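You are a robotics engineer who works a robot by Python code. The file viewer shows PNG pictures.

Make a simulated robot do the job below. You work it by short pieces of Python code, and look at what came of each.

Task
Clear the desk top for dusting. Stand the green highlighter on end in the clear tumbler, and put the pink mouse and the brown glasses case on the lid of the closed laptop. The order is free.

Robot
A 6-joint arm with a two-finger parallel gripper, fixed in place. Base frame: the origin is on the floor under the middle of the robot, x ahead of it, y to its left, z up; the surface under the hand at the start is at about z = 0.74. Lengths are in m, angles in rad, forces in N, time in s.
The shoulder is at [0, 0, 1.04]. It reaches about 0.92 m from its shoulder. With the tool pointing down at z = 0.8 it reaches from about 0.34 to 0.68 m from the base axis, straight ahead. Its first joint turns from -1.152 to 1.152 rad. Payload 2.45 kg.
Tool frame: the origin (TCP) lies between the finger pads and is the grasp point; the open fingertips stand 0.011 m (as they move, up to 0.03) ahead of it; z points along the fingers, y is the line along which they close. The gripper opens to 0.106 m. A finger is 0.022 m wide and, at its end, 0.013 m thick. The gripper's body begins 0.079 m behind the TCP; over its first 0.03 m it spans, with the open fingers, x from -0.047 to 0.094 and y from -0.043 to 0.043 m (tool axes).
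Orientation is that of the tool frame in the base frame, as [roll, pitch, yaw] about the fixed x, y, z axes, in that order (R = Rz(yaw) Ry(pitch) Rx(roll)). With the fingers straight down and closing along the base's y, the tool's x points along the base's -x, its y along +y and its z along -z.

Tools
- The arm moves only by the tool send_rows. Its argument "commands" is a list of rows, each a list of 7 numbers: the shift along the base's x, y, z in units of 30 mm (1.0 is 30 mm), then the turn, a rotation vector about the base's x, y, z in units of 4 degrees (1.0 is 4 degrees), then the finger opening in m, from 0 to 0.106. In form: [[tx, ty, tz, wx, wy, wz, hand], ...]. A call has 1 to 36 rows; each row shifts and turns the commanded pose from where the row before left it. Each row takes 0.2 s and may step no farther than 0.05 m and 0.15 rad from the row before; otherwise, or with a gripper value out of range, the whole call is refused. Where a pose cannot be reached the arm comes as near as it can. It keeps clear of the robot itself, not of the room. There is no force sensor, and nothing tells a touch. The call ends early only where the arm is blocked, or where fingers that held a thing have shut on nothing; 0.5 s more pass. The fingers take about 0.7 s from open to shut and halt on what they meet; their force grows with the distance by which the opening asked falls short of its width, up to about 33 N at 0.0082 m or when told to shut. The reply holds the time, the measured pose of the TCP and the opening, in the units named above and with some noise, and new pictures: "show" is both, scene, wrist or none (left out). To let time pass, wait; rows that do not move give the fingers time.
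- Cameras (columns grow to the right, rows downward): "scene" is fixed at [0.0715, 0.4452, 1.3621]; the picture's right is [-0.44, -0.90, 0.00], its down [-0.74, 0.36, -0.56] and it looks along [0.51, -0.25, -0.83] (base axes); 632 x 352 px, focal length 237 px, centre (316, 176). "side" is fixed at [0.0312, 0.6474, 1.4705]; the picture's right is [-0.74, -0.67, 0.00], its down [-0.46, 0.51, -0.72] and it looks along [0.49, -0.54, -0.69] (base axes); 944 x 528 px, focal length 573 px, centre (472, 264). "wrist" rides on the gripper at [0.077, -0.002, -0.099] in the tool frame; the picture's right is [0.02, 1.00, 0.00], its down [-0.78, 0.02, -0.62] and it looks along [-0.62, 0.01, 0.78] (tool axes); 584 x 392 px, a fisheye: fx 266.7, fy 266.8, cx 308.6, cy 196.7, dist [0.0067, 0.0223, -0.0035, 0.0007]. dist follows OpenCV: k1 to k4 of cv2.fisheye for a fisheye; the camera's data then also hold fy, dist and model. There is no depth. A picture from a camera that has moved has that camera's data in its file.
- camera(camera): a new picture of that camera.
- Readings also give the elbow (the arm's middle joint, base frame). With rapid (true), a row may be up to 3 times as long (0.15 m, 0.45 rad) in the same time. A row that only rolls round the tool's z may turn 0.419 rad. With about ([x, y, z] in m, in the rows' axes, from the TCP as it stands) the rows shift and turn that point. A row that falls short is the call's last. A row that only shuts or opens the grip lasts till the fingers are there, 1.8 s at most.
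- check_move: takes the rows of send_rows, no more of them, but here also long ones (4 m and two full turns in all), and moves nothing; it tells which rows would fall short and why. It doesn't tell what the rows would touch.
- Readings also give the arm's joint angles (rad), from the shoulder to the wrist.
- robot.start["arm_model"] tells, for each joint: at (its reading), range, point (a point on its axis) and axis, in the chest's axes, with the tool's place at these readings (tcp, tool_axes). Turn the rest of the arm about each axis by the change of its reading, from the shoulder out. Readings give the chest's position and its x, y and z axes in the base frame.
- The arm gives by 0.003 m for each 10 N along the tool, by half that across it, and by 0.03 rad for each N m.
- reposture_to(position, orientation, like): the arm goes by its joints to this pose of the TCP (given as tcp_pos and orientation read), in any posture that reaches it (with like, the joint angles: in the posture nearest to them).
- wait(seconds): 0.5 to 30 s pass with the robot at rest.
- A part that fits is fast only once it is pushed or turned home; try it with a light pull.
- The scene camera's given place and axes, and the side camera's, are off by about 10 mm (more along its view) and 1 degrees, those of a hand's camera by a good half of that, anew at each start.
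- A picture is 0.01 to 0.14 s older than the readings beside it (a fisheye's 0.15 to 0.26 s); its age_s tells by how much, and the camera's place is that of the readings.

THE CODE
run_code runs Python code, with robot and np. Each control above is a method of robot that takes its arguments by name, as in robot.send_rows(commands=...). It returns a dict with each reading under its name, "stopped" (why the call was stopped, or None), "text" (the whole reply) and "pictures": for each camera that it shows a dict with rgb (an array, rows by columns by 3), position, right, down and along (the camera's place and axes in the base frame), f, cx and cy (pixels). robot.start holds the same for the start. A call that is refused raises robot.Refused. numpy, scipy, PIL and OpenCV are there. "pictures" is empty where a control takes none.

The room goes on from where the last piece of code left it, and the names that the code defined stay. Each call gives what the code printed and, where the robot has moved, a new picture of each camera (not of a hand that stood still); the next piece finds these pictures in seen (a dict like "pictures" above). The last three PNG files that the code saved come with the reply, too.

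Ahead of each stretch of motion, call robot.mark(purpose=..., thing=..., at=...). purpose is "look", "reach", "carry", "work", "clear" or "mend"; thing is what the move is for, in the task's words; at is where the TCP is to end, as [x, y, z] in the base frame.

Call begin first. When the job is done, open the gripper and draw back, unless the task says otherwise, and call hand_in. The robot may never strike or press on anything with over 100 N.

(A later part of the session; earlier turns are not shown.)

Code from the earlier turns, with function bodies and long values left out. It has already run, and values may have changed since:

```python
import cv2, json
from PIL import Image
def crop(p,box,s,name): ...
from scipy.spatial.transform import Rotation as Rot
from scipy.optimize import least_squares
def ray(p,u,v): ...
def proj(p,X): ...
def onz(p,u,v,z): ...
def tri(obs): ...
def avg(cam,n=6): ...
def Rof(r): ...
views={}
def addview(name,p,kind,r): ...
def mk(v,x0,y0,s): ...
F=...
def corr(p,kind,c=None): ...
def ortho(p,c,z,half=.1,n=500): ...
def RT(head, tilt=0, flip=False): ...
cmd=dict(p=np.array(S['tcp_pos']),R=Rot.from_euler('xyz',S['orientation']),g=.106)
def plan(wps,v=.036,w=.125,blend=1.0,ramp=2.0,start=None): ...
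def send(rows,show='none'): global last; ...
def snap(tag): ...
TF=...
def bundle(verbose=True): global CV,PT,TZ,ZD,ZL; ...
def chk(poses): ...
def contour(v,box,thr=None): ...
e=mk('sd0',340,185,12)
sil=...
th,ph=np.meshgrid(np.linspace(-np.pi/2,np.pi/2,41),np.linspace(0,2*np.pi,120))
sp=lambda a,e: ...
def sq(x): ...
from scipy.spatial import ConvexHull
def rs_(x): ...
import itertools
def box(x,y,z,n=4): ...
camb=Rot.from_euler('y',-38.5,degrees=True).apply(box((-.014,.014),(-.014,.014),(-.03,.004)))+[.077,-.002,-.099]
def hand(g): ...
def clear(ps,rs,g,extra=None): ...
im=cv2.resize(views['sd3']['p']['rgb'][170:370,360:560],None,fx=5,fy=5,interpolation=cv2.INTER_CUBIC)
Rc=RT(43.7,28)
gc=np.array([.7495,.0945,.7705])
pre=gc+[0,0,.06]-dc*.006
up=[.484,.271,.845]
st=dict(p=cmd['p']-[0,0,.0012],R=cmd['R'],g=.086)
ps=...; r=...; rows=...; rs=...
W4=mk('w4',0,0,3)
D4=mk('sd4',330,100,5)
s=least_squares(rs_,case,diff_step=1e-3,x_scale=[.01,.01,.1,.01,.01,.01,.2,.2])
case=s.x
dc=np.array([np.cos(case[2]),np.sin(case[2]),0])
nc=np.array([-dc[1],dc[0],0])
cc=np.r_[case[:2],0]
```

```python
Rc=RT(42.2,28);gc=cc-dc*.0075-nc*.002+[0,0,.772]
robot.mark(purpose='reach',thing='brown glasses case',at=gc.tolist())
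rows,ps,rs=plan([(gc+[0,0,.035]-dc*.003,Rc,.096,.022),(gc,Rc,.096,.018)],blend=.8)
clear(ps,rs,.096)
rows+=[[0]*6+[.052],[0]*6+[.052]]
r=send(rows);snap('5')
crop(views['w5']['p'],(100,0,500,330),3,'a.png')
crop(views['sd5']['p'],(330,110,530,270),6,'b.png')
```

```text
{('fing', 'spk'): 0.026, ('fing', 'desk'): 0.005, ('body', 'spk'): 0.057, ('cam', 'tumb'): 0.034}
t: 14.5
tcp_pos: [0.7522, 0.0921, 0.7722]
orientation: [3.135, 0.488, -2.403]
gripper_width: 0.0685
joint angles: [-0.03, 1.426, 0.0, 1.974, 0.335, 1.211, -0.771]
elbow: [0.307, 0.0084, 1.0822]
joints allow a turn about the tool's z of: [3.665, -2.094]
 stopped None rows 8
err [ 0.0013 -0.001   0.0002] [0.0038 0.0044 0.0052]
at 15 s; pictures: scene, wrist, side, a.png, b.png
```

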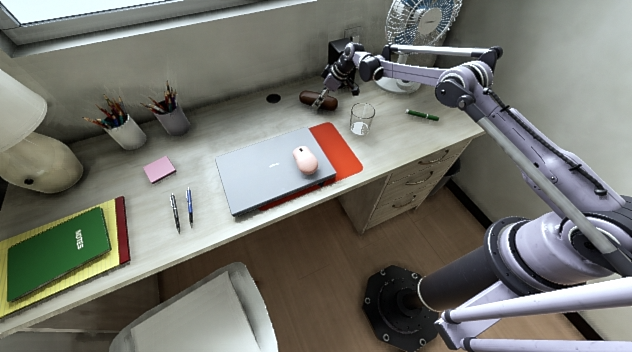

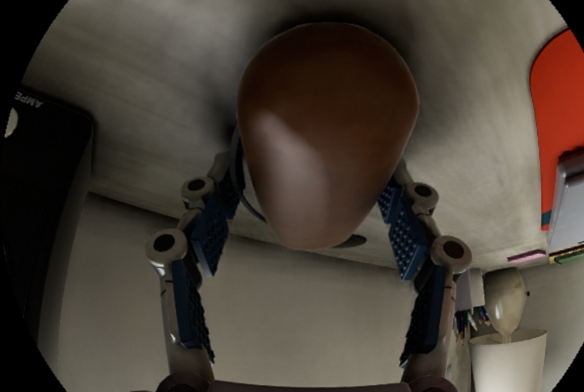

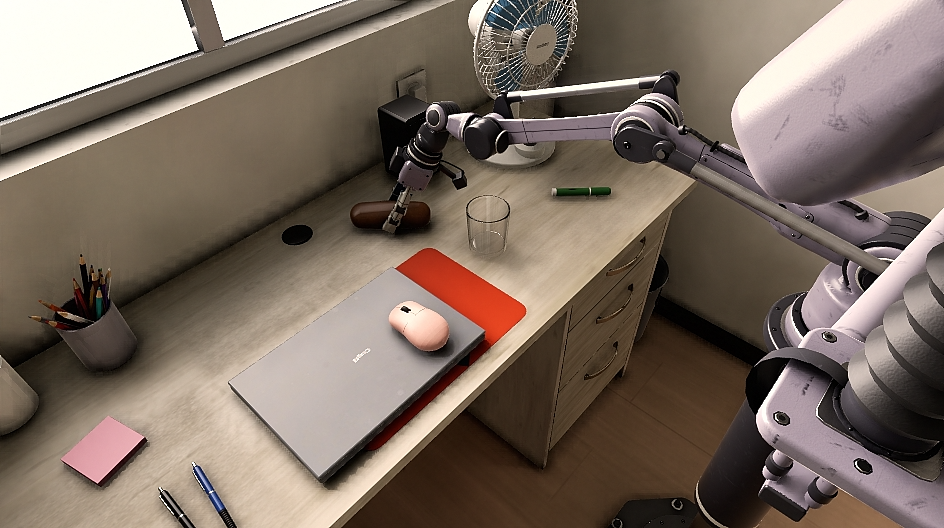

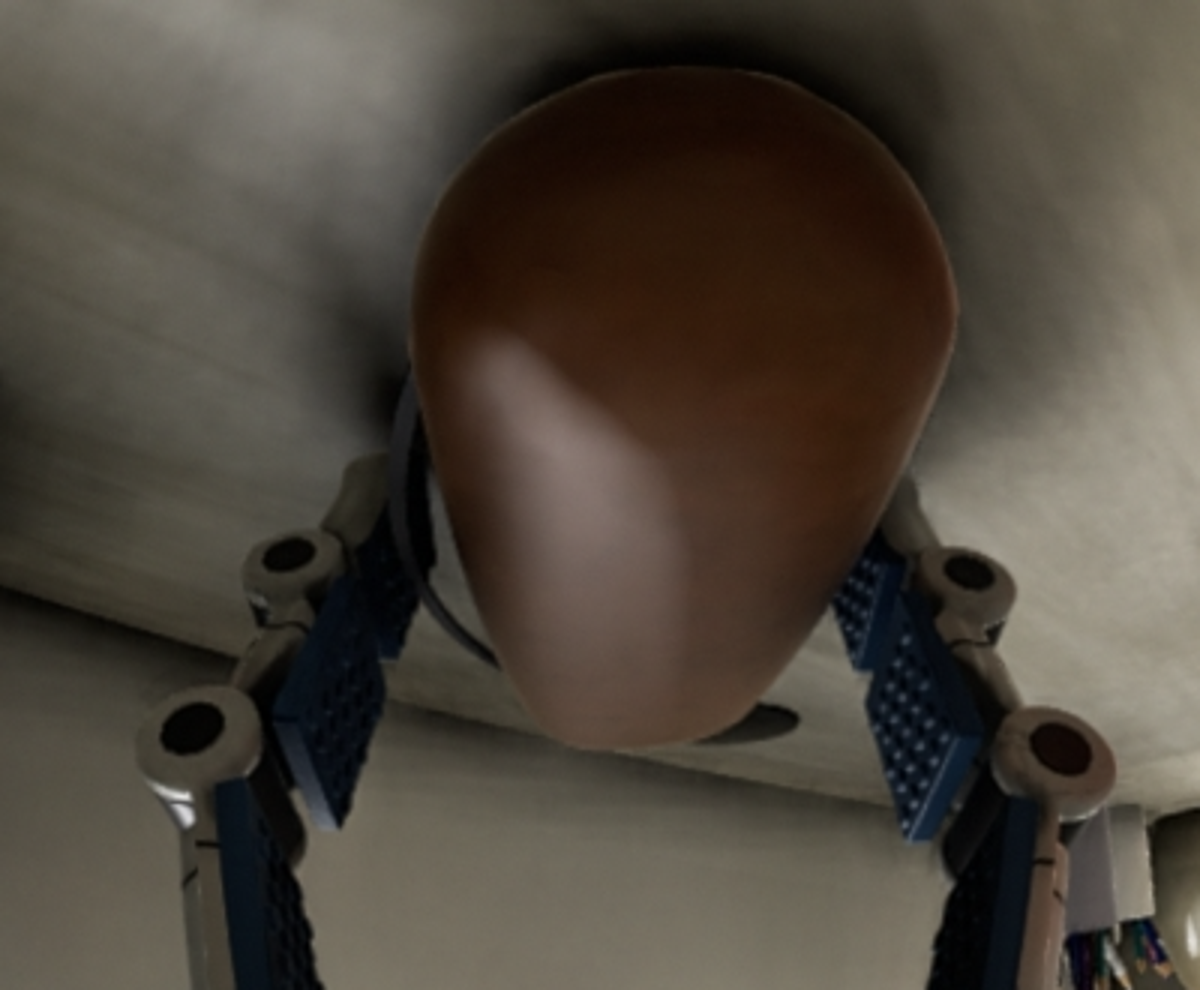

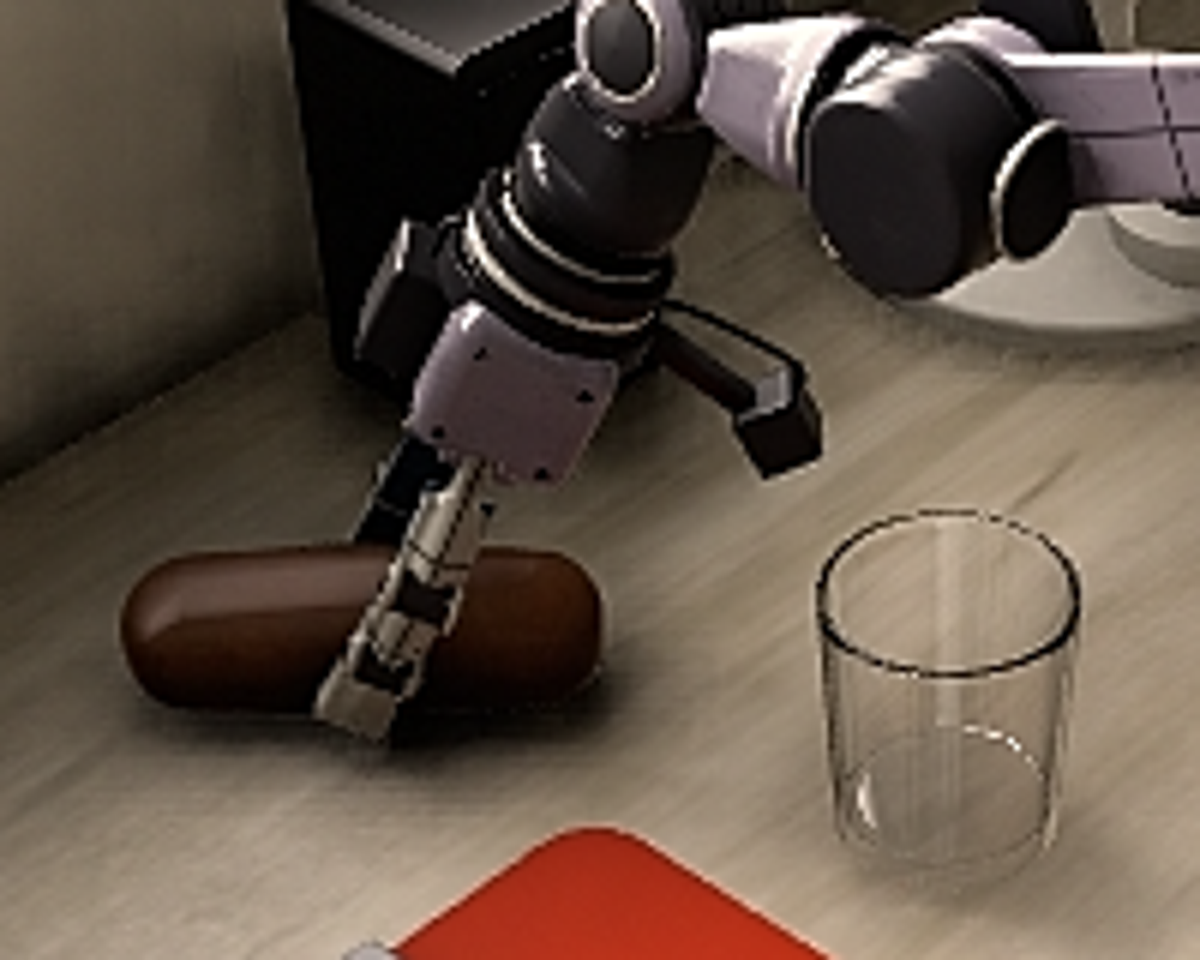

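```python
Rp=RT(52,28);pc=np.array([.535,.403,.795])
robot.mark(purpose='carry',thing='brown glasses case',at=pc.tolist())
held=Rc.inv().apply(sq(case)[::23]-gc)
rows,ps,rs=plan([(gc+[-.002,.012,.075],None,None,.025),(pc+[.008,-.012,.045],Rp,None,.034),(pc+[0,0,.012],Rp,None,.018)],blend=.9)
clear(ps[3:],rs[3:],.069,{'case':held});clear([pc],[Rp],.09,{'case':held})
ck=robot.check_move(commands=rows)['text'];print(ck)
if ck.startswith('every'):
    r=send(rows);snap('6')
    crop(views['w6']['p'],(100,0,500,330),3,'a.png')
    crop(views['sd6']['p'],(240,210,500,440),5,'b.png')
```

```text
{('fing', 'spk'): 0.045, ('fing', 'lap'): 0.017, ('fing', 'mouse'): 0.042, ('fing', 'desk'): 0.04, ('cam', 'tumb'): 0.045, ('cam', 'mouse'): 0.047, ('case', 'lap'): 0.012, ('case', 'mouse'): 0.012, ('case', 'desk'): 0.035}
{('fing', 'lap'): 0.005, ('fing', 'mouse'): 0.046, ('fing', 'desk'): 0.028, ('body', 'mouse'): 0.06, ('cam', 'mouse'): 0.035, ('case', 'lap'): 0.0, ('case', 'mouse'): 0.036, ('case', 'desk'): 0.023}
every row is in reach
t: 16.5
tcp_pos: [0.6839, 0.1932, 0.8443]
orientation: [-3.138, 0.493, -2.351]
gripper_width: 0.0522
joint angles: [-0.194, 1.061, 0.0, 2.114, 0.288, 1.164, -0.653]
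elbow: [0.2654, 0.0518, 1.1928]
joints allow a turn about the tool's z of: [3.665, -2.269]
 stopped stopped in row 9: the held thing left the tool; the commanded pose is now the measured one rows 19
err [ 0.1489 -0.2098  0.0373] [ 0.0011 -0.0052 -0.1187]
at 16 s; pictures: scene, wrist, side, a.png, b.png
```

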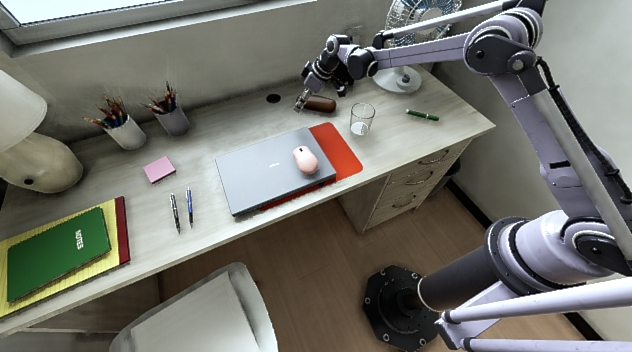

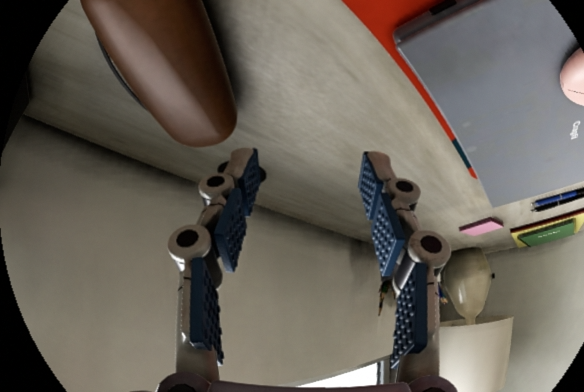

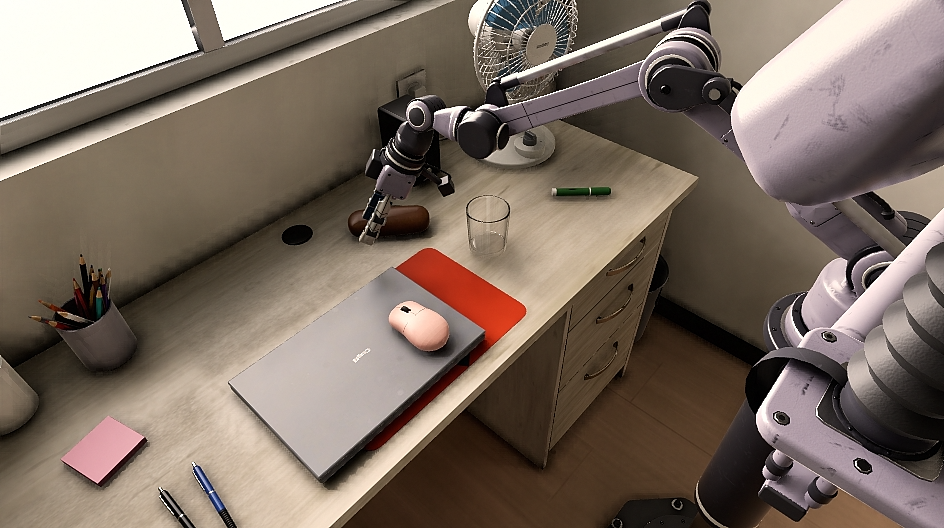

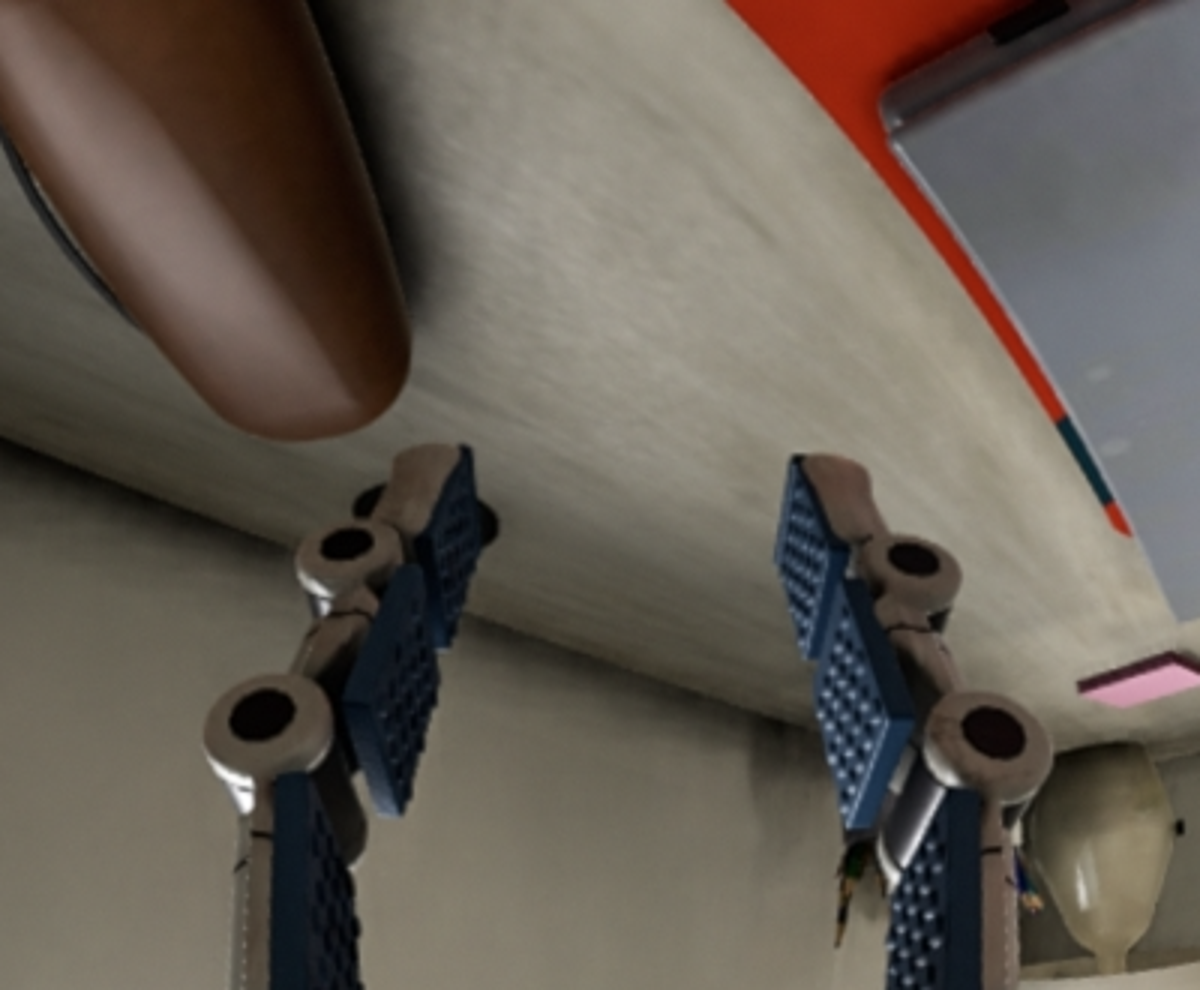

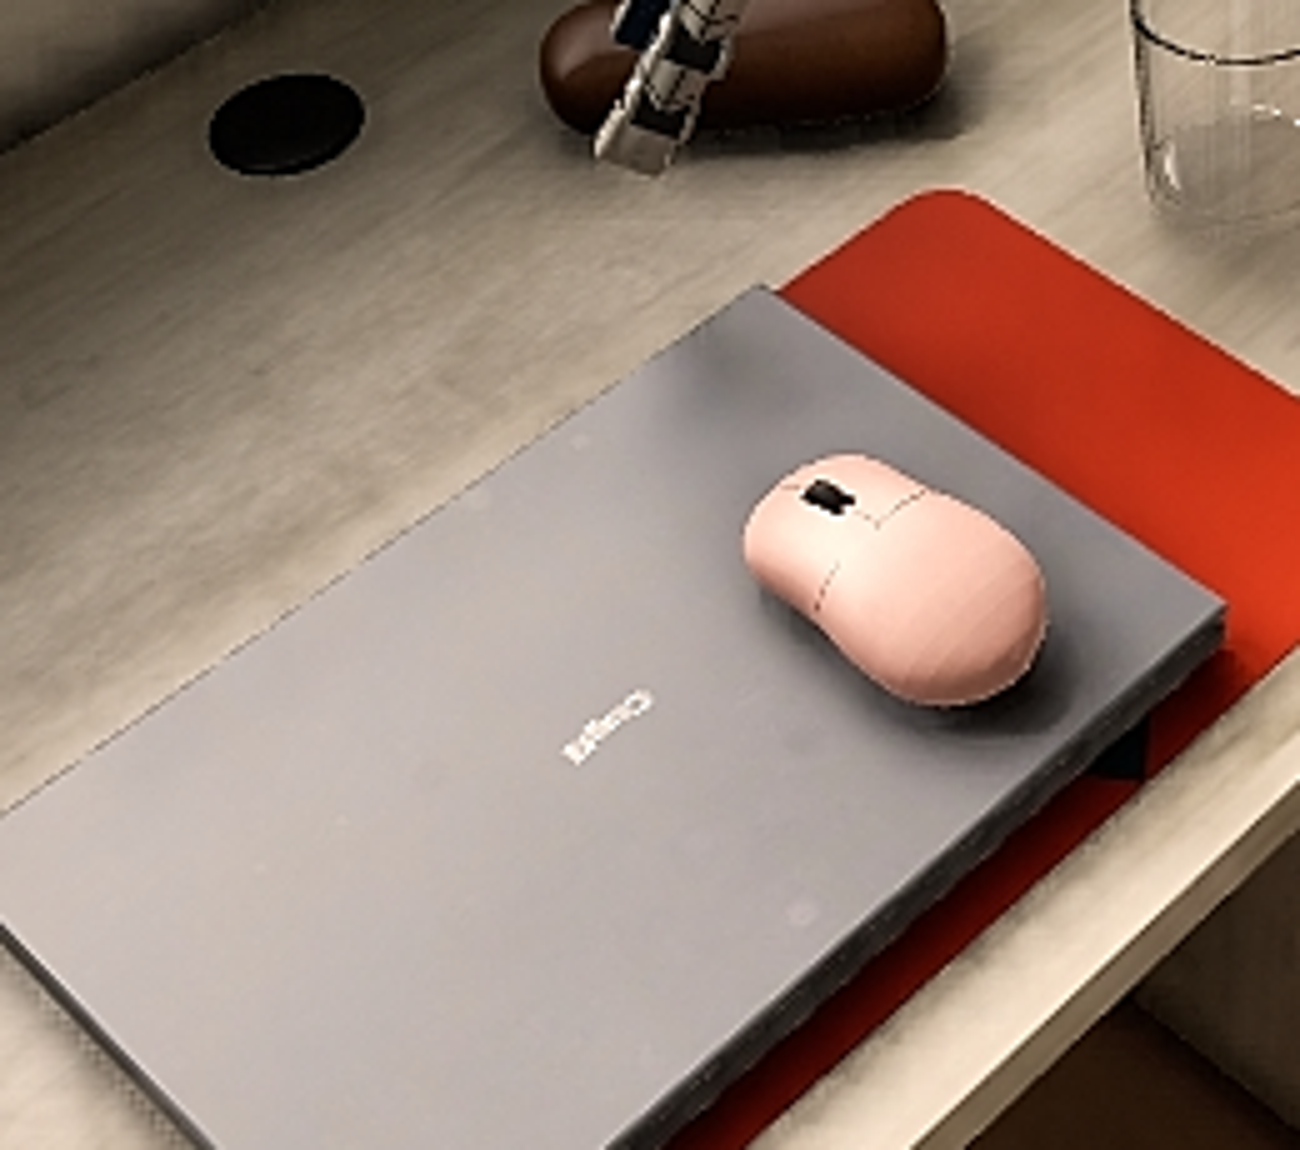

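```python
cmd['p']=np.array(last['tcp_pos']);cmd['R']=Rot.from_euler('xyz',last['orientation']);cmd['g']=.052
def gam(p,g=.5): return (255*(p['rgb']/255.)**g).astype(np.uint8)
def cr(p,box,s,g=.5):
    im=Image.fromarray(gam(p,g)).crop(box);return np.array(im.resize((im.width*s,im.height*s),Image.BICUBIC))
Image.fromarray(np.hstack([cr(views['w5']['p'],(180,90,300,290),5),cr(views['w4']['p'],(220,0,400,200),5)])).save('a.png')
Image.fromarray(cr(seen['wrist'],(60,0,280,170),6)).save('b.png')
Image.fromarray(np.vstack([cr(views['w2']['p'],(240,330,370,390),9),cr(views['w1']['p'],(250,275,380,340),9)])).save('c.png')
def tool(v,X): return (X-views[v]['T'])@views[v]['R']
W5=mk('w5',100,0,3)
for q in(W5(405,380),W5(392,450),W5(392,510),W5(405,560),W5(425,605),W5(460,645)):
    o,d=ray(corr(views['w5']['p'],'wrist'),*q[1:]);o=tool('w5',o);d=d@views['w5']['R'];X=o+d*(-.035-o[1])/d[1];print(X,views['w5']['T']+views['w5']['R']@X)
```

```text
[ 0.0239 -0.035   0.0252] [0.7689 0.0602 0.7385]
[ 0.0172 -0.035   0.0142] [0.7695 0.0606 0.7514]
[ 0.0091 -0.035   0.01  ] [0.7733 0.0641 0.7589]
[-0.0019 -0.035   0.0123] [0.7813 0.0714 0.7621]
[-0.0167 -0.035   0.0189] [0.7932 0.0823 0.7631]
[-0.0442 -0.035   0.0389] [0.818  0.105  0.7583]
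at 16 s; pictures: a.png, b.png, c.png
```

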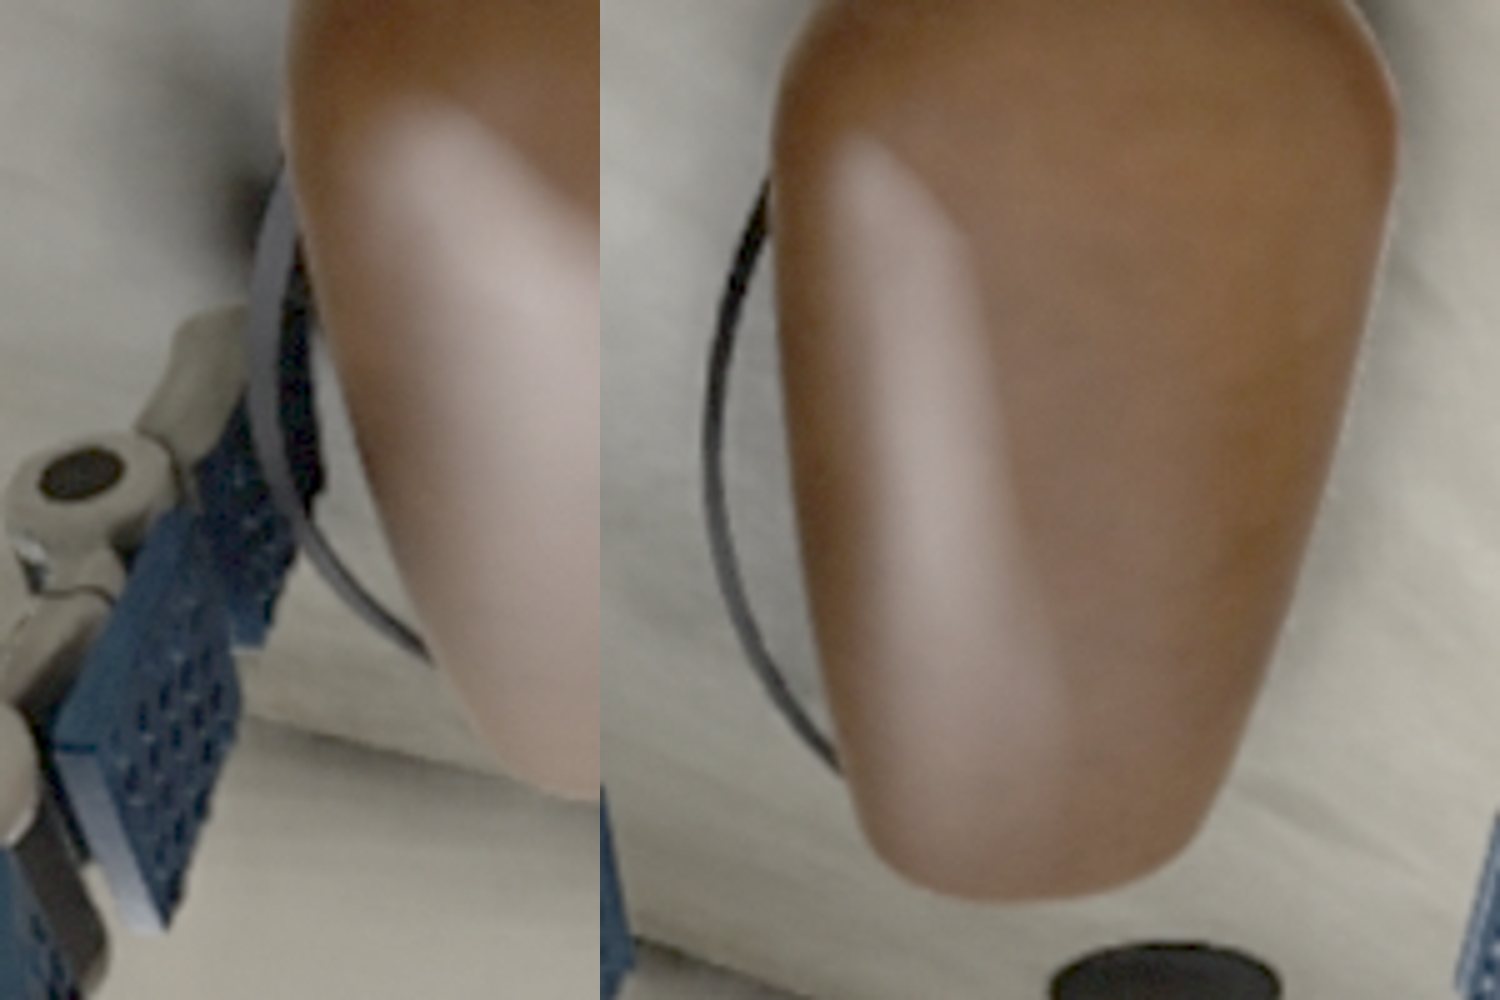

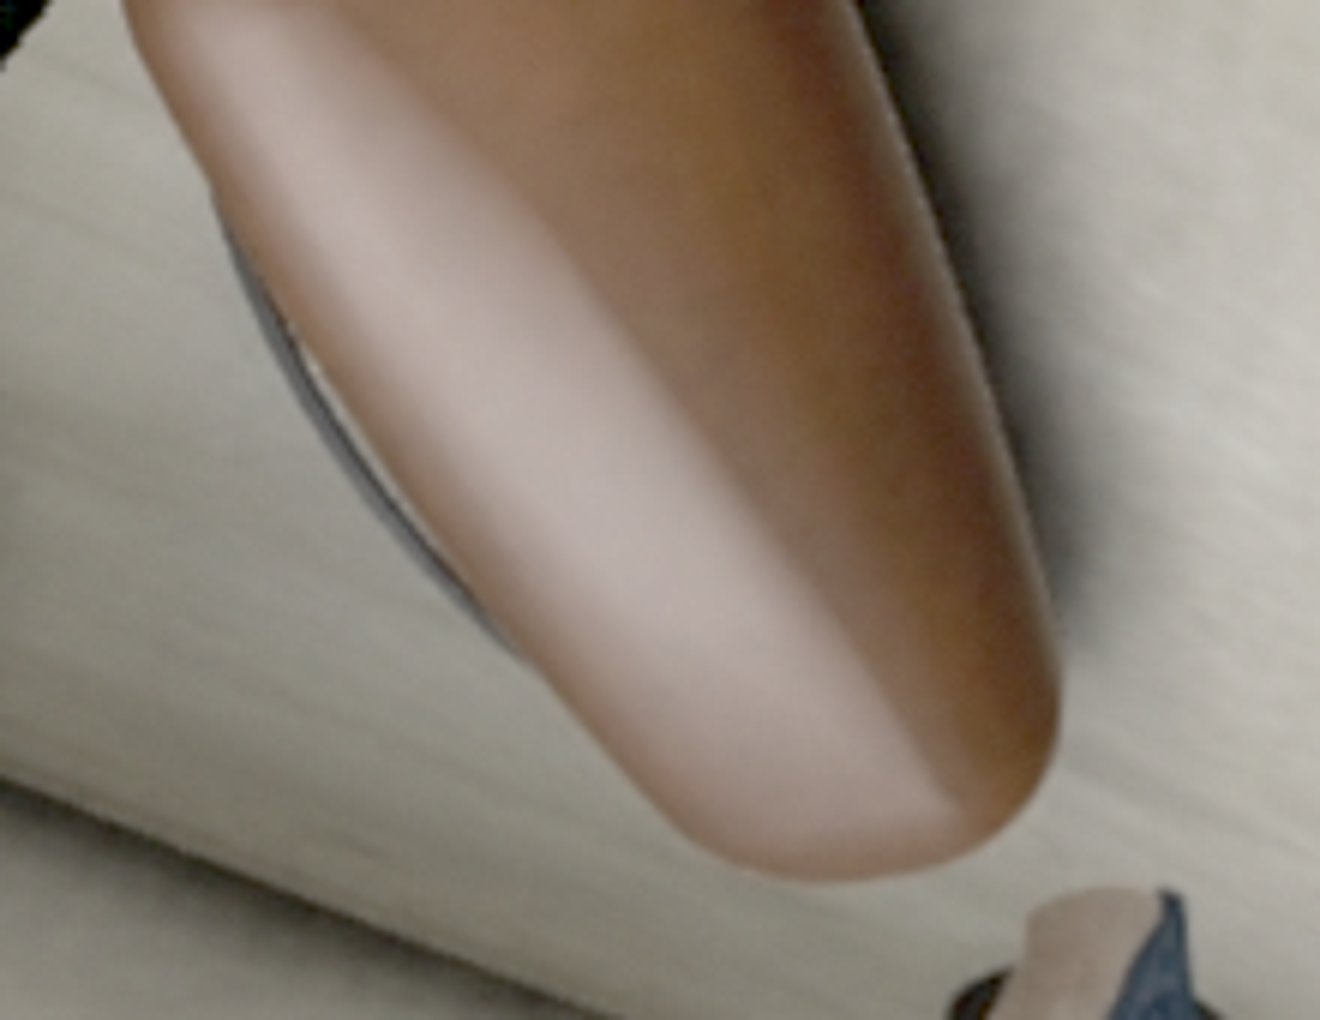

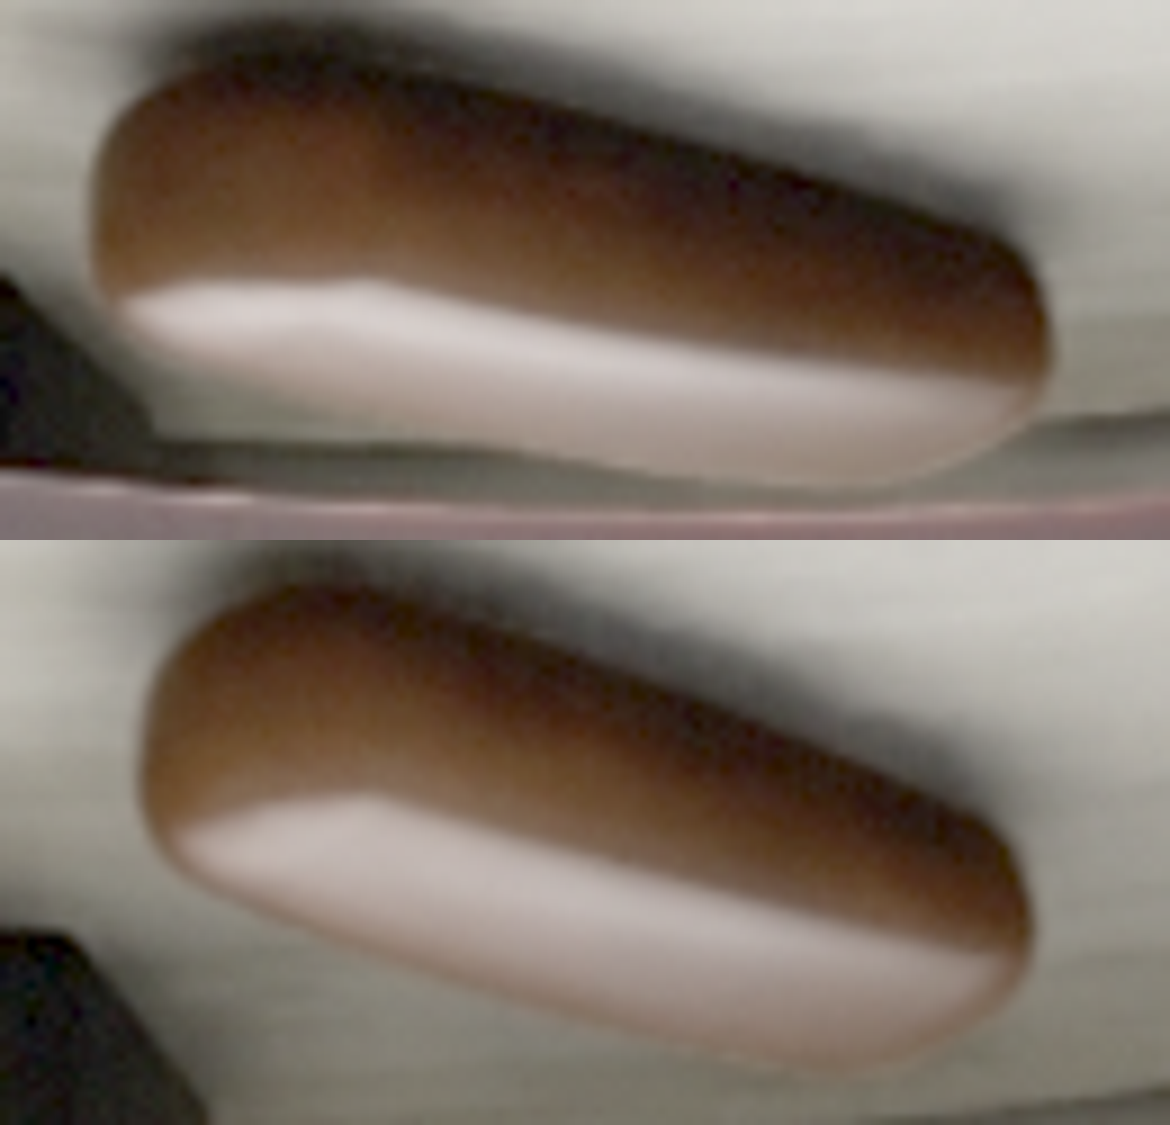

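```python
W6=mk('w6',100,0,3);W6b=mk('w6',60,0,6);D6=mk('sd6',240,210,5);W2b=mk('w2',240,330,9);D5=mk('sd5',330,110,6)
F['hole'].append(W6(426,515));F['lapBR'].append(W6(893,142));F['lapBL'].append(W6(1176,623))
for k,q in zip(('s1','s2','s3','s4'),(D5(480,353),D5(586,396),D5(438,433),D5(543,473))):TF[k][0].append(q)
bundle(False);print(ZD,ZL)
sil['w2']=[W2b(*q) for q in[(88,210),(110,130),(190,70),(420,72),(700,145),(990,235),(1040,290),(1052,360),(1020,425),(900,482),(700,478),(450,440),(220,380),(115,310)]]
silB={'w5':[W5(*q) for q in[(412,310),(435,205),(500,127),(600,77),(700,66),(790,82),(880,150),(940,240),(957,320),(930,420),(880,520),(830,610),(760,700),(700,740),(610,750),(545,730),(500,665),(455,545),(430,450)]],
'sd5':[D5(*q) for q in[(120,630),(145,575),(200,553),(330,547),(540,550),(585,580),(603,630),(585,680),(530,708),(280,712),(170,705),(135,675)]]}
silC={'w6':[W6b(*q) for q in[(125,10),(170,115),(260,270),(400,490),(560,700),(680,830),(760,875),(850,882),(960,855),(1035,785),(1060,690),(1045,580),(990,400),(920,180),(855,10)]],
'sd6':[D6(*q) for q in[(540,70),(560,20),(560,118),(750,123),(880,108),(935,80),(948,35),(925,-5)]]}
def sq2(sh,pose):
    a,b,ct,cb,et,eb,e2=sh;cx,cy,hd=pose[:3];roll=pose[3] if len(pose)>3 else 0
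    e1=np.where(th>0,et,eb);c=np.where(th>0,ct,cb)
    L=np.c_[(a*sp(np.cos(th),e1)*sp(np.cos(ph),e2)).ravel(),(b*sp(np.cos(th),e1)*sp(np.sin(ph),e2)).ravel(),(c*sp(np.sin(th),e1)).ravel()]
    return Rot.from_euler('xz',[roll,hd]).apply(L)+[cx,cy,ZD+cb]
def rs2(x):
    r=[]
    for sl,pose in((sil,x[7:10]),(silB,x[10:14]),(silC,x[14:17])):
        X=sq2(x[:7],pose)
        for v in sl:
            p=CV[v];pin=dict(p);pin.pop('model',None)
            d=X.mean(0)-p['position'];d/=np.linalg.norm(d);pin['along']=d;pin['right']=np.cross(p['down'],d);pin['right']/=np.linalg.norm(pin['right']);pin['down']=np.cross(d,pin['right'])
            H=ConvexHull(proj(pin,X)).equations
            r+=[np.max(H[:,:2]@proj(pin,sum(ray(p,*q[1:])))[0]+H[:,2]) for q in sl[v]]
    return np.array(r)
s=least_squares(rs2,[.0775,.03,.021,.021,.6,.6,.46,.755,.1,.733,.755,.1,.733,.01,.745,.112,.8],diff_step=1e-3,x_scale=[.01]*4+[.2]*3+[.01,.01,.1]*2+[.1]+[.01,.01,.1],loss='soft_l1');cs2=s.x
print(cs2[:7],cs2[7:10],cs2[10:14],cs2[14:],np.degrees(cs2[16]),s.fun.std())
# strap: planar arch in the case's frame
W4b=mk('w4',220-120,0,5);W5b=mk('w5',180,90,5)
st=[(cs2[7:10],[W4b(*q) for q in[(765,210),(735,290),(714,400),(712,480),(728,590),(770,690),(830,760)]]+[e(620,176)]),(cs2[10:14],[W5b(*q) for q in[(283,220),(266,310),(263,400),(282,490),(320,555),(380,620),(425,655)]]),(cs2[14:],[W6b(*q) for q in[(240,260),(290,360),(350,465),(420,555),(490,625)]])]
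for z in(-.002,.002,.006):
    print('z',z)
    for pose,qs in st:
        R=Rot.from_euler('xz',[pose[3] if len(pose)>3 else 0,pose[2]]);out=[]
        for q in qs:
            o,d=ray(CV[q[0]],*q[1:]);o=R.inv().apply(o-[pose[0],pose[1],ZD+cs2[3]]);d=R.inv().apply(d);out.append(((o+d*(z-o[2])/d[2])[:2]*1000).round(1).tolist())
        print(out)
```

```text
0.7376979576792224 0.7611195570883115
[0.0786 0.0302 0.0256 0.0156 0.4482 0.8617 0.559 ] [0.7536 0.0994 0.7354] [ 0.7556  0.1009  0.7468 -0.2982] [0.7401 0.1194 0.8527] 48.855554351373975 1.3128245283811852
z -0.002
[[-40.1, -32.4], [-29.3, -36.8], [-12.6, -41.3], [1.2, -43.5], [23.2, -44.4], [47.1, -41.1], [66.6, -33.2], [6.2, -56.8]]
[[-41.1, -30.7], [-31.0, -34.4], [-18.4, -37.6], [-1.9, -39.8], [14.4, -39.4], [36.5, -36.5], [52.4, -33.0]]
[[-25.0, -50.7], [-10.2, -53.2], [7.1, -55.4], [24.1, -54.8], [38.8, -52.0]]
z 0.002
[[-42.7, -31.5], [-32.3, -35.8], [-16.1, -40.2], [-2.7, -42.3], [18.6, -43.1], [41.7, -40.0], [60.5, -32.3], [5.3, -51.5]]
[[-45.9, -30.2], [-36.4, -33.6], [-24.6, -36.7], [-9.2, -38.7], [6.1, -38.4], [26.8, -35.6], [41.6, -32.4]]
[[-26.8, -46.5], [-12.5, -49.0], [4.3, -51.0], [20.8, -50.5], [35.1, -47.7]]
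z 0.006
[[-45.3, -30.6], [-35.2, -34.7], [-19.6, -39.0], [-6.7, -41.0], [13.9, -41.9], [36.3, -38.8], [54.5, -31.4], [4.3, -46.2]]
[[-50.6, -29.7], [-41.8, -32.9], [-30.8, -35.8], [-16.4, -37.7], [-2.3, -37.3], [17.0, -34.8], [30.9, -31.7]]
[[-28.7, -42.3], [-14.8, -44.7], [1.5, -46.7], [17.5, -46.2], [31.4, -43.5]]
at 16 s; pictures: none, as the robot has not moved
```

```python
snap('7')
print(views['w7']['p']['position'],views['w6']['p']['position'],views['w7']['p']['along'],views['w6']['p']['along'])
Image.fromarray(np.hstack([cr(views['w6']['p'],(60,0,280,200),3),cr(views['w7']['p'],(60,0,280,200),3)])).save('a.png')
Image.fromarray(np.vstack([np.hstack([cr(views[v]['p'],(340,190,440,245),7,.6) for v in vs]) for vs in(('sd0','sd5'),('sd6','sd7'))])).save('b.png')
print(s.fun.round(1))
```

```text
[0.6049 0.1108 0.8959] [0.6049 0.1108 0.8959] [ 0.6402  0.6583 -0.3961] [ 0.6402  0.6583 -0.3961]
[ 0.4 -0.1 -0.4 -0.9 -0.5  0.2 -0.7 -0.4 -0.4  0.9  0.1  1.1 -0.  -2.2
 -0.8 -0.5  1.   1.1  1.5  1.   0.1 -0.2 -0.4  0.3  0.2  0.5  1.   0.3
 -0.4 -0.   0.6  0.1 -0.5 -0.8  1.9  3.1 -0.2  0.1 -1.1  0.7  1.5 -2.3
 -0.8 -0.5 -0.9  0.6  3.5  1.4 -1.1 -1.8  0.1 -0.7 -0.6  0.3 -0.4  0.1
 -0.2  1.4  0.5  1.3  1.6  0.4  0.4 -0.7 -1.   5.3  4.7 -2.  -3.1  0.1
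  2.8 -0.  -1.6 -0.3 -0.1  3.2 -1.5 -2.3  0.1 -0.1  0.2  0.1 -1.4 -1.7
 -2.2 -1.1 -1.1  0.6 -0.5 -0.2 -1.2 -0.4 -1.2  1.5 -0.  -1.3 -0.3 -0.6
  0.8  1.9  2.1 -0.8 -0.   0.5 -0.3 -0.3  0.7  0.2 -0.4 -0.5 -1.  -1.3
 -1.2 -1.2  1.2  0.2]
at 16 s; pictures: a.png, b.png
```

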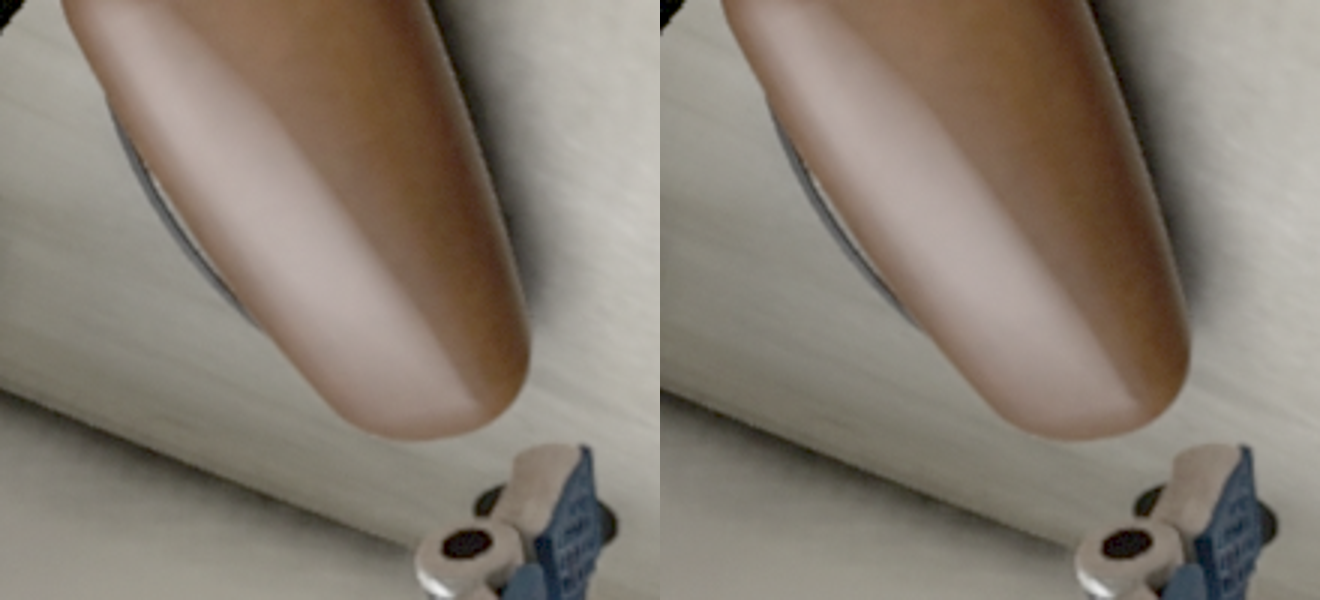

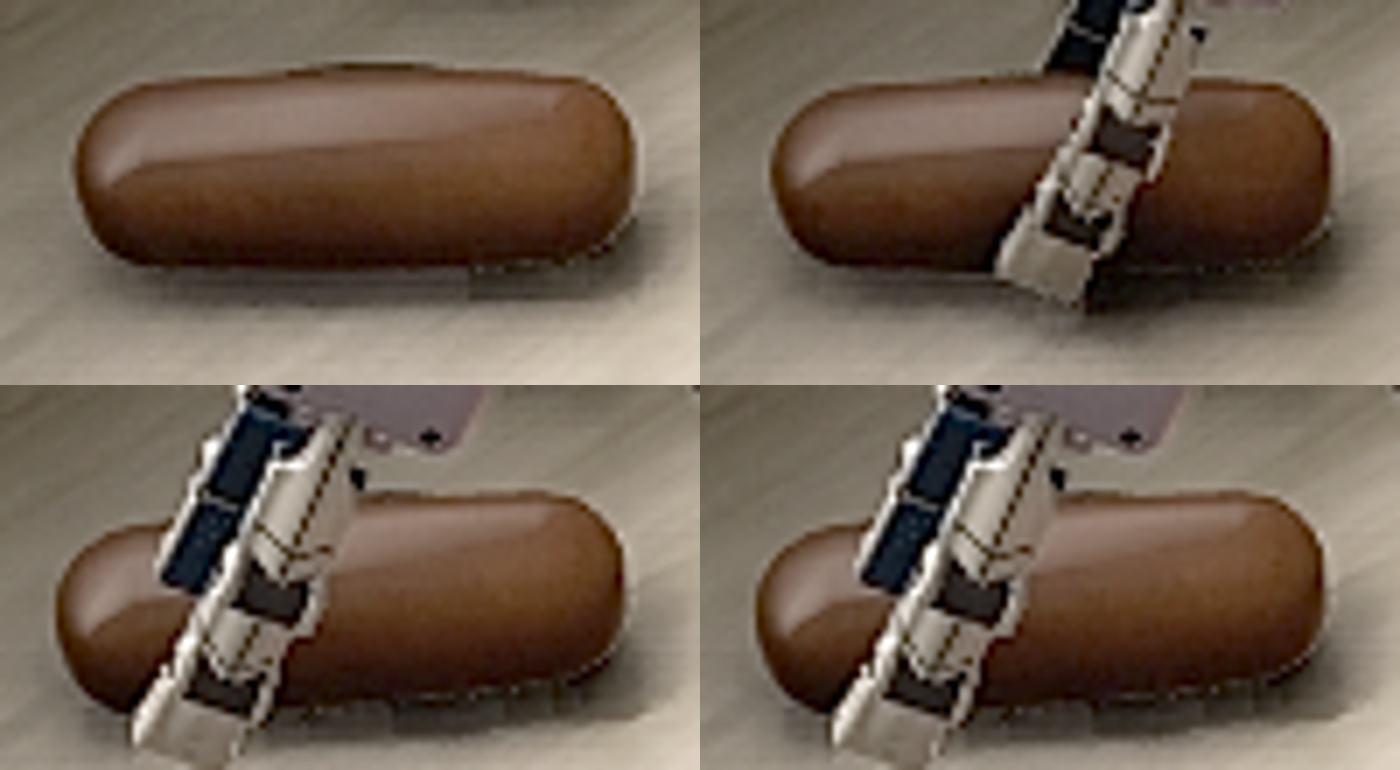

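```python
tt,pp=np.meshgrid(np.sin(np.linspace(-np.pi/2,np.pi/2,61)),np.linspace(0,2*np.pi,72,endpoint=False))
def body(sh):
    a,b,ct,cb,p,r,e=sh;s=np.maximum(1-np.abs(tt)**p,0)**(1/r)
    return np.c_[(a*tt).ravel(),(b*s*sp(np.cos(pp),e)).ravel(),(np.where(np.sin(pp)>0,ct,cb)*s*sp(np.sin(pp),e)).ravel()]
def place(L,pose): return Rot.from_euler('xz',[pose[4],pose[2]]).apply(L)+[pose[0],pose[1],pose[3]]
def arch(x):
    u=np.linspace(-.06,.06,121);return np.c_[u,x[0]+x[2]*u**2,x[1]+0*u]
def poses(x): return [np.r_[x[10:13],x[13:15]],x[15:20],np.r_[x[20:23],x[13:15]]]
def rs3(x):
    r=[];L=body(x[:7])
    for sl,pose,(_,qs) in zip((sil,silB,silC),poses(x),st):
        X=place(L,pose)
        for v in sl:
            p=CV[v];pin=dict(p);pin.pop('model',None)
            d=X.mean(0)-p['position'];d/=np.linalg.norm(d);pin['along']=d;pin['right']=np.cross(p['down'],d);pin['right']/=np.linalg.norm(pin['right']);pin['down']=np.cross(d,pin['right'])
            H=ConvexHull(proj(pin,X)).equations
            r+=[np.max(H[:,:2]@proj(pin,sum(ray(p,*q[1:])))[0]+H[:,2]) for q in sl[v]]
        Y=place(arch(x[7:10]),pose)
        for q in qs:
            U=proj(CV[q[0]],Y);i=min(np.argmin(np.linalg.norm(U-q[1:],axis=1)),119);t=U[i+1]-U[i];t/=np.linalg.norm(t);w=q[1:]-U[i];r.append(t[0]*w[1]-t[1]*w[0])
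    r.append((x[13]-x[3]-ZD)/.001)
    return np.array(r)
x0=np.array([.078,.03,.02,.02,6,2.5,.8,-.04,.002,4.5,.755,.1,.735,.758,.01,.755,.1,.745,.758,.01,.74,.119,.85])
s=least_squares(rs3,x0,x_scale=[.01]*4+[2,1,.2,.01,.01,1]+[.01,.01,.1,.01,.1]*2+[.01,.01,.1],loss='soft_l1',max_nfev=60);c3=s.x
print(c3[:7],c3[7:10],poses(c3),s.fun.std())
```

```text
code22:4: RuntimeWarning: divide by zero encountered in power
  a,b,ct,cb,p,r,e=sh;s=np.maximum(1-np.abs(tt)**p,0)**(1/r)
code22:5: RuntimeWarning: invalid value encountered in multiply
  return np.c_[(a*tt).ravel(),(b*s*sp(np.cos(pp),e)).ravel(),(np.where(np.sin(pp)>0,ct,cb)*s*sp(np.sin(pp),e)).ravel()]
code22:6: RuntimeWarning: invalid value encountered in matmul
  def place(L,pose): return Rot.from_euler('xz',[pose[4],pose[2]]).apply(L)+[pose[0],pose[1],pose[3]]
Traceback (most recent call last):
  File "code22", line 25, in <module>
    s=least_squares(rs3,x0,x_scale=[.01]*4+[2,1,.2,.01,.01,1]+[.01,.01,.1,.01,.1]*2+[.01,.01,.1],loss='soft_l1',max_nfev=60);c3=s.x
  File "code22", line 17, in rs3
    H=ConvexHull(proj(pin,X)).equations
      ~~~~~~~~~~^^^^^^^^^^^^^
ValueError: Points cannot contain NaN
at 16 s; pictures: none, as the robot has not moved
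```

```python
w_=np.array([.01,.006,.01,.01,4,1.5,.4,.01,.012,4]+[.01,.01,.1,.01,.5]*2+[.01,.01,.1])
hi=x0+w_;hi[5]=8;hi[4]=14
s=least_squares(rs3,x0,x_scale=w_,bounds=(x0-w_,hi),loss='soft_l1',max_nfev=60);c3=s.x
print(c3[:7],c3[7:10],poses(c3),s.fun.std())
```

```text
[0.0812 0.0309 0.0253 0.0188 6.4937 1.5274 0.8296] [-0.0398  0.0063  4.293 ] [array([ 0.7537,  0.0994,  0.7358,  0.7572, -0.0541]), array([ 0.755 ,  0.102 ,  0.7313,  0.7551, -0.0796]), array([ 0.7404,  0.1192,  0.8503,  0.7572, -0.0541])] 0.799322374792231
at 16 s; pictures: none, as the robot has not moved
```

```python
def send(rows,show='none'):
    global last
    r=robot.send_rows(commands=rows,show=show);last=r
    for q in rows:
        cmd['p']=cmd['p']+np.array(q[:3])*.03;cmd['R']=Rot.from_rotvec(np.array(q[3:6])*4,degrees=True)*cmd['R'];cmd['g']=q[6]
    if r['stopped']: cmd['p']=np.array(r['tcp_pos']);cmd['R']=Rot.from_euler('xyz',r['orientation'])
    print(r['text'].split('elbow')[0],'stopped',r['stopped'],'rows',len(rows))
    print('err',np.array(r['tcp_pos'])-cmd['p'],(Rot.from_euler('xyz',r['orientation'])*cmd['R'].inv()).as_rotvec())
    return r
pz=poses(c3)[2];hd=pz[2]
dc=np.array([np.cos(hd),np.sin(hd),0]);nc=np.array([-dc[1],dc[0],0])
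Rc=Rot.from_rotvec(dc*-7,degrees=True)*RT(np.degrees(hd),27)
print('tool y',Rc.apply([0,1,0]))
mid=np.array([pz[0],pz[1],.7615])-nc*.005
gc=mid-Rc.apply([0,0,.0138]);print(gc)
robot.mark(purpose='mend',thing='brown glasses case',at=gc.tolist())
rows,ps,rs=plan([(gc+[0,0,.058]-dc*.004,Rc,.098,.028),(gc,Rc,.098,.016)],blend=.8)
clear(ps,rs,.098);print(ps)
ck=robot.check_move(commands=rows)['text'];print(ck)
if ck.startswith('every'):
    r=send(rows);snap('8')
    Image.fromarray(cr(views['w8']['p'],(100,0,500,330),3,.7)).save('a.png')
    Image.fromarray(cr(views['sd8']['p'],(330,110,530,270),6,.7)).save('b.png')
```

```text
tool y [-0.7459  0.6548 -0.1219]
[0.7389 0.1122 0.7737]
{('fing', 'spk'): 0.049, ('fing', 'lap'): 0.052, ('fing', 'desk'): -0.001, ('cam', 'tumb'): 0.026}
[[0.6839 0.1932 0.8443]
 [0.6865 0.1891 0.8437]
 [0.6958 0.1741 0.8414]
 [0.7091 0.1527 0.8382]
 [0.7227 0.131  0.8347]
 [0.733  0.1149 0.8283]
 [0.7367 0.1103 0.816 ]
 [0.7376 0.1108 0.8011]
 [0.7383 0.1115 0.7866]
 [0.7387 0.1121 0.7765]
 [0.7389 0.1122 0.7737]]
every row is in reach
t: 18.7
tcp_pos: [0.7382, 0.1128, 0.7728]
orientation: [-3.008, 0.465, -2.236]
gripper_width: 0.0978
joint angles: [-0.08, 1.332, 0.0, 2.08, 0.262, 1.159, -0.848]
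 stopped None rows 10
err [-0.0007  0.0006 -0.0009] [-0.0001  0.0039 -0.0053]
at 19 s; pictures: scene, wrist, side, a.png, b.png
```

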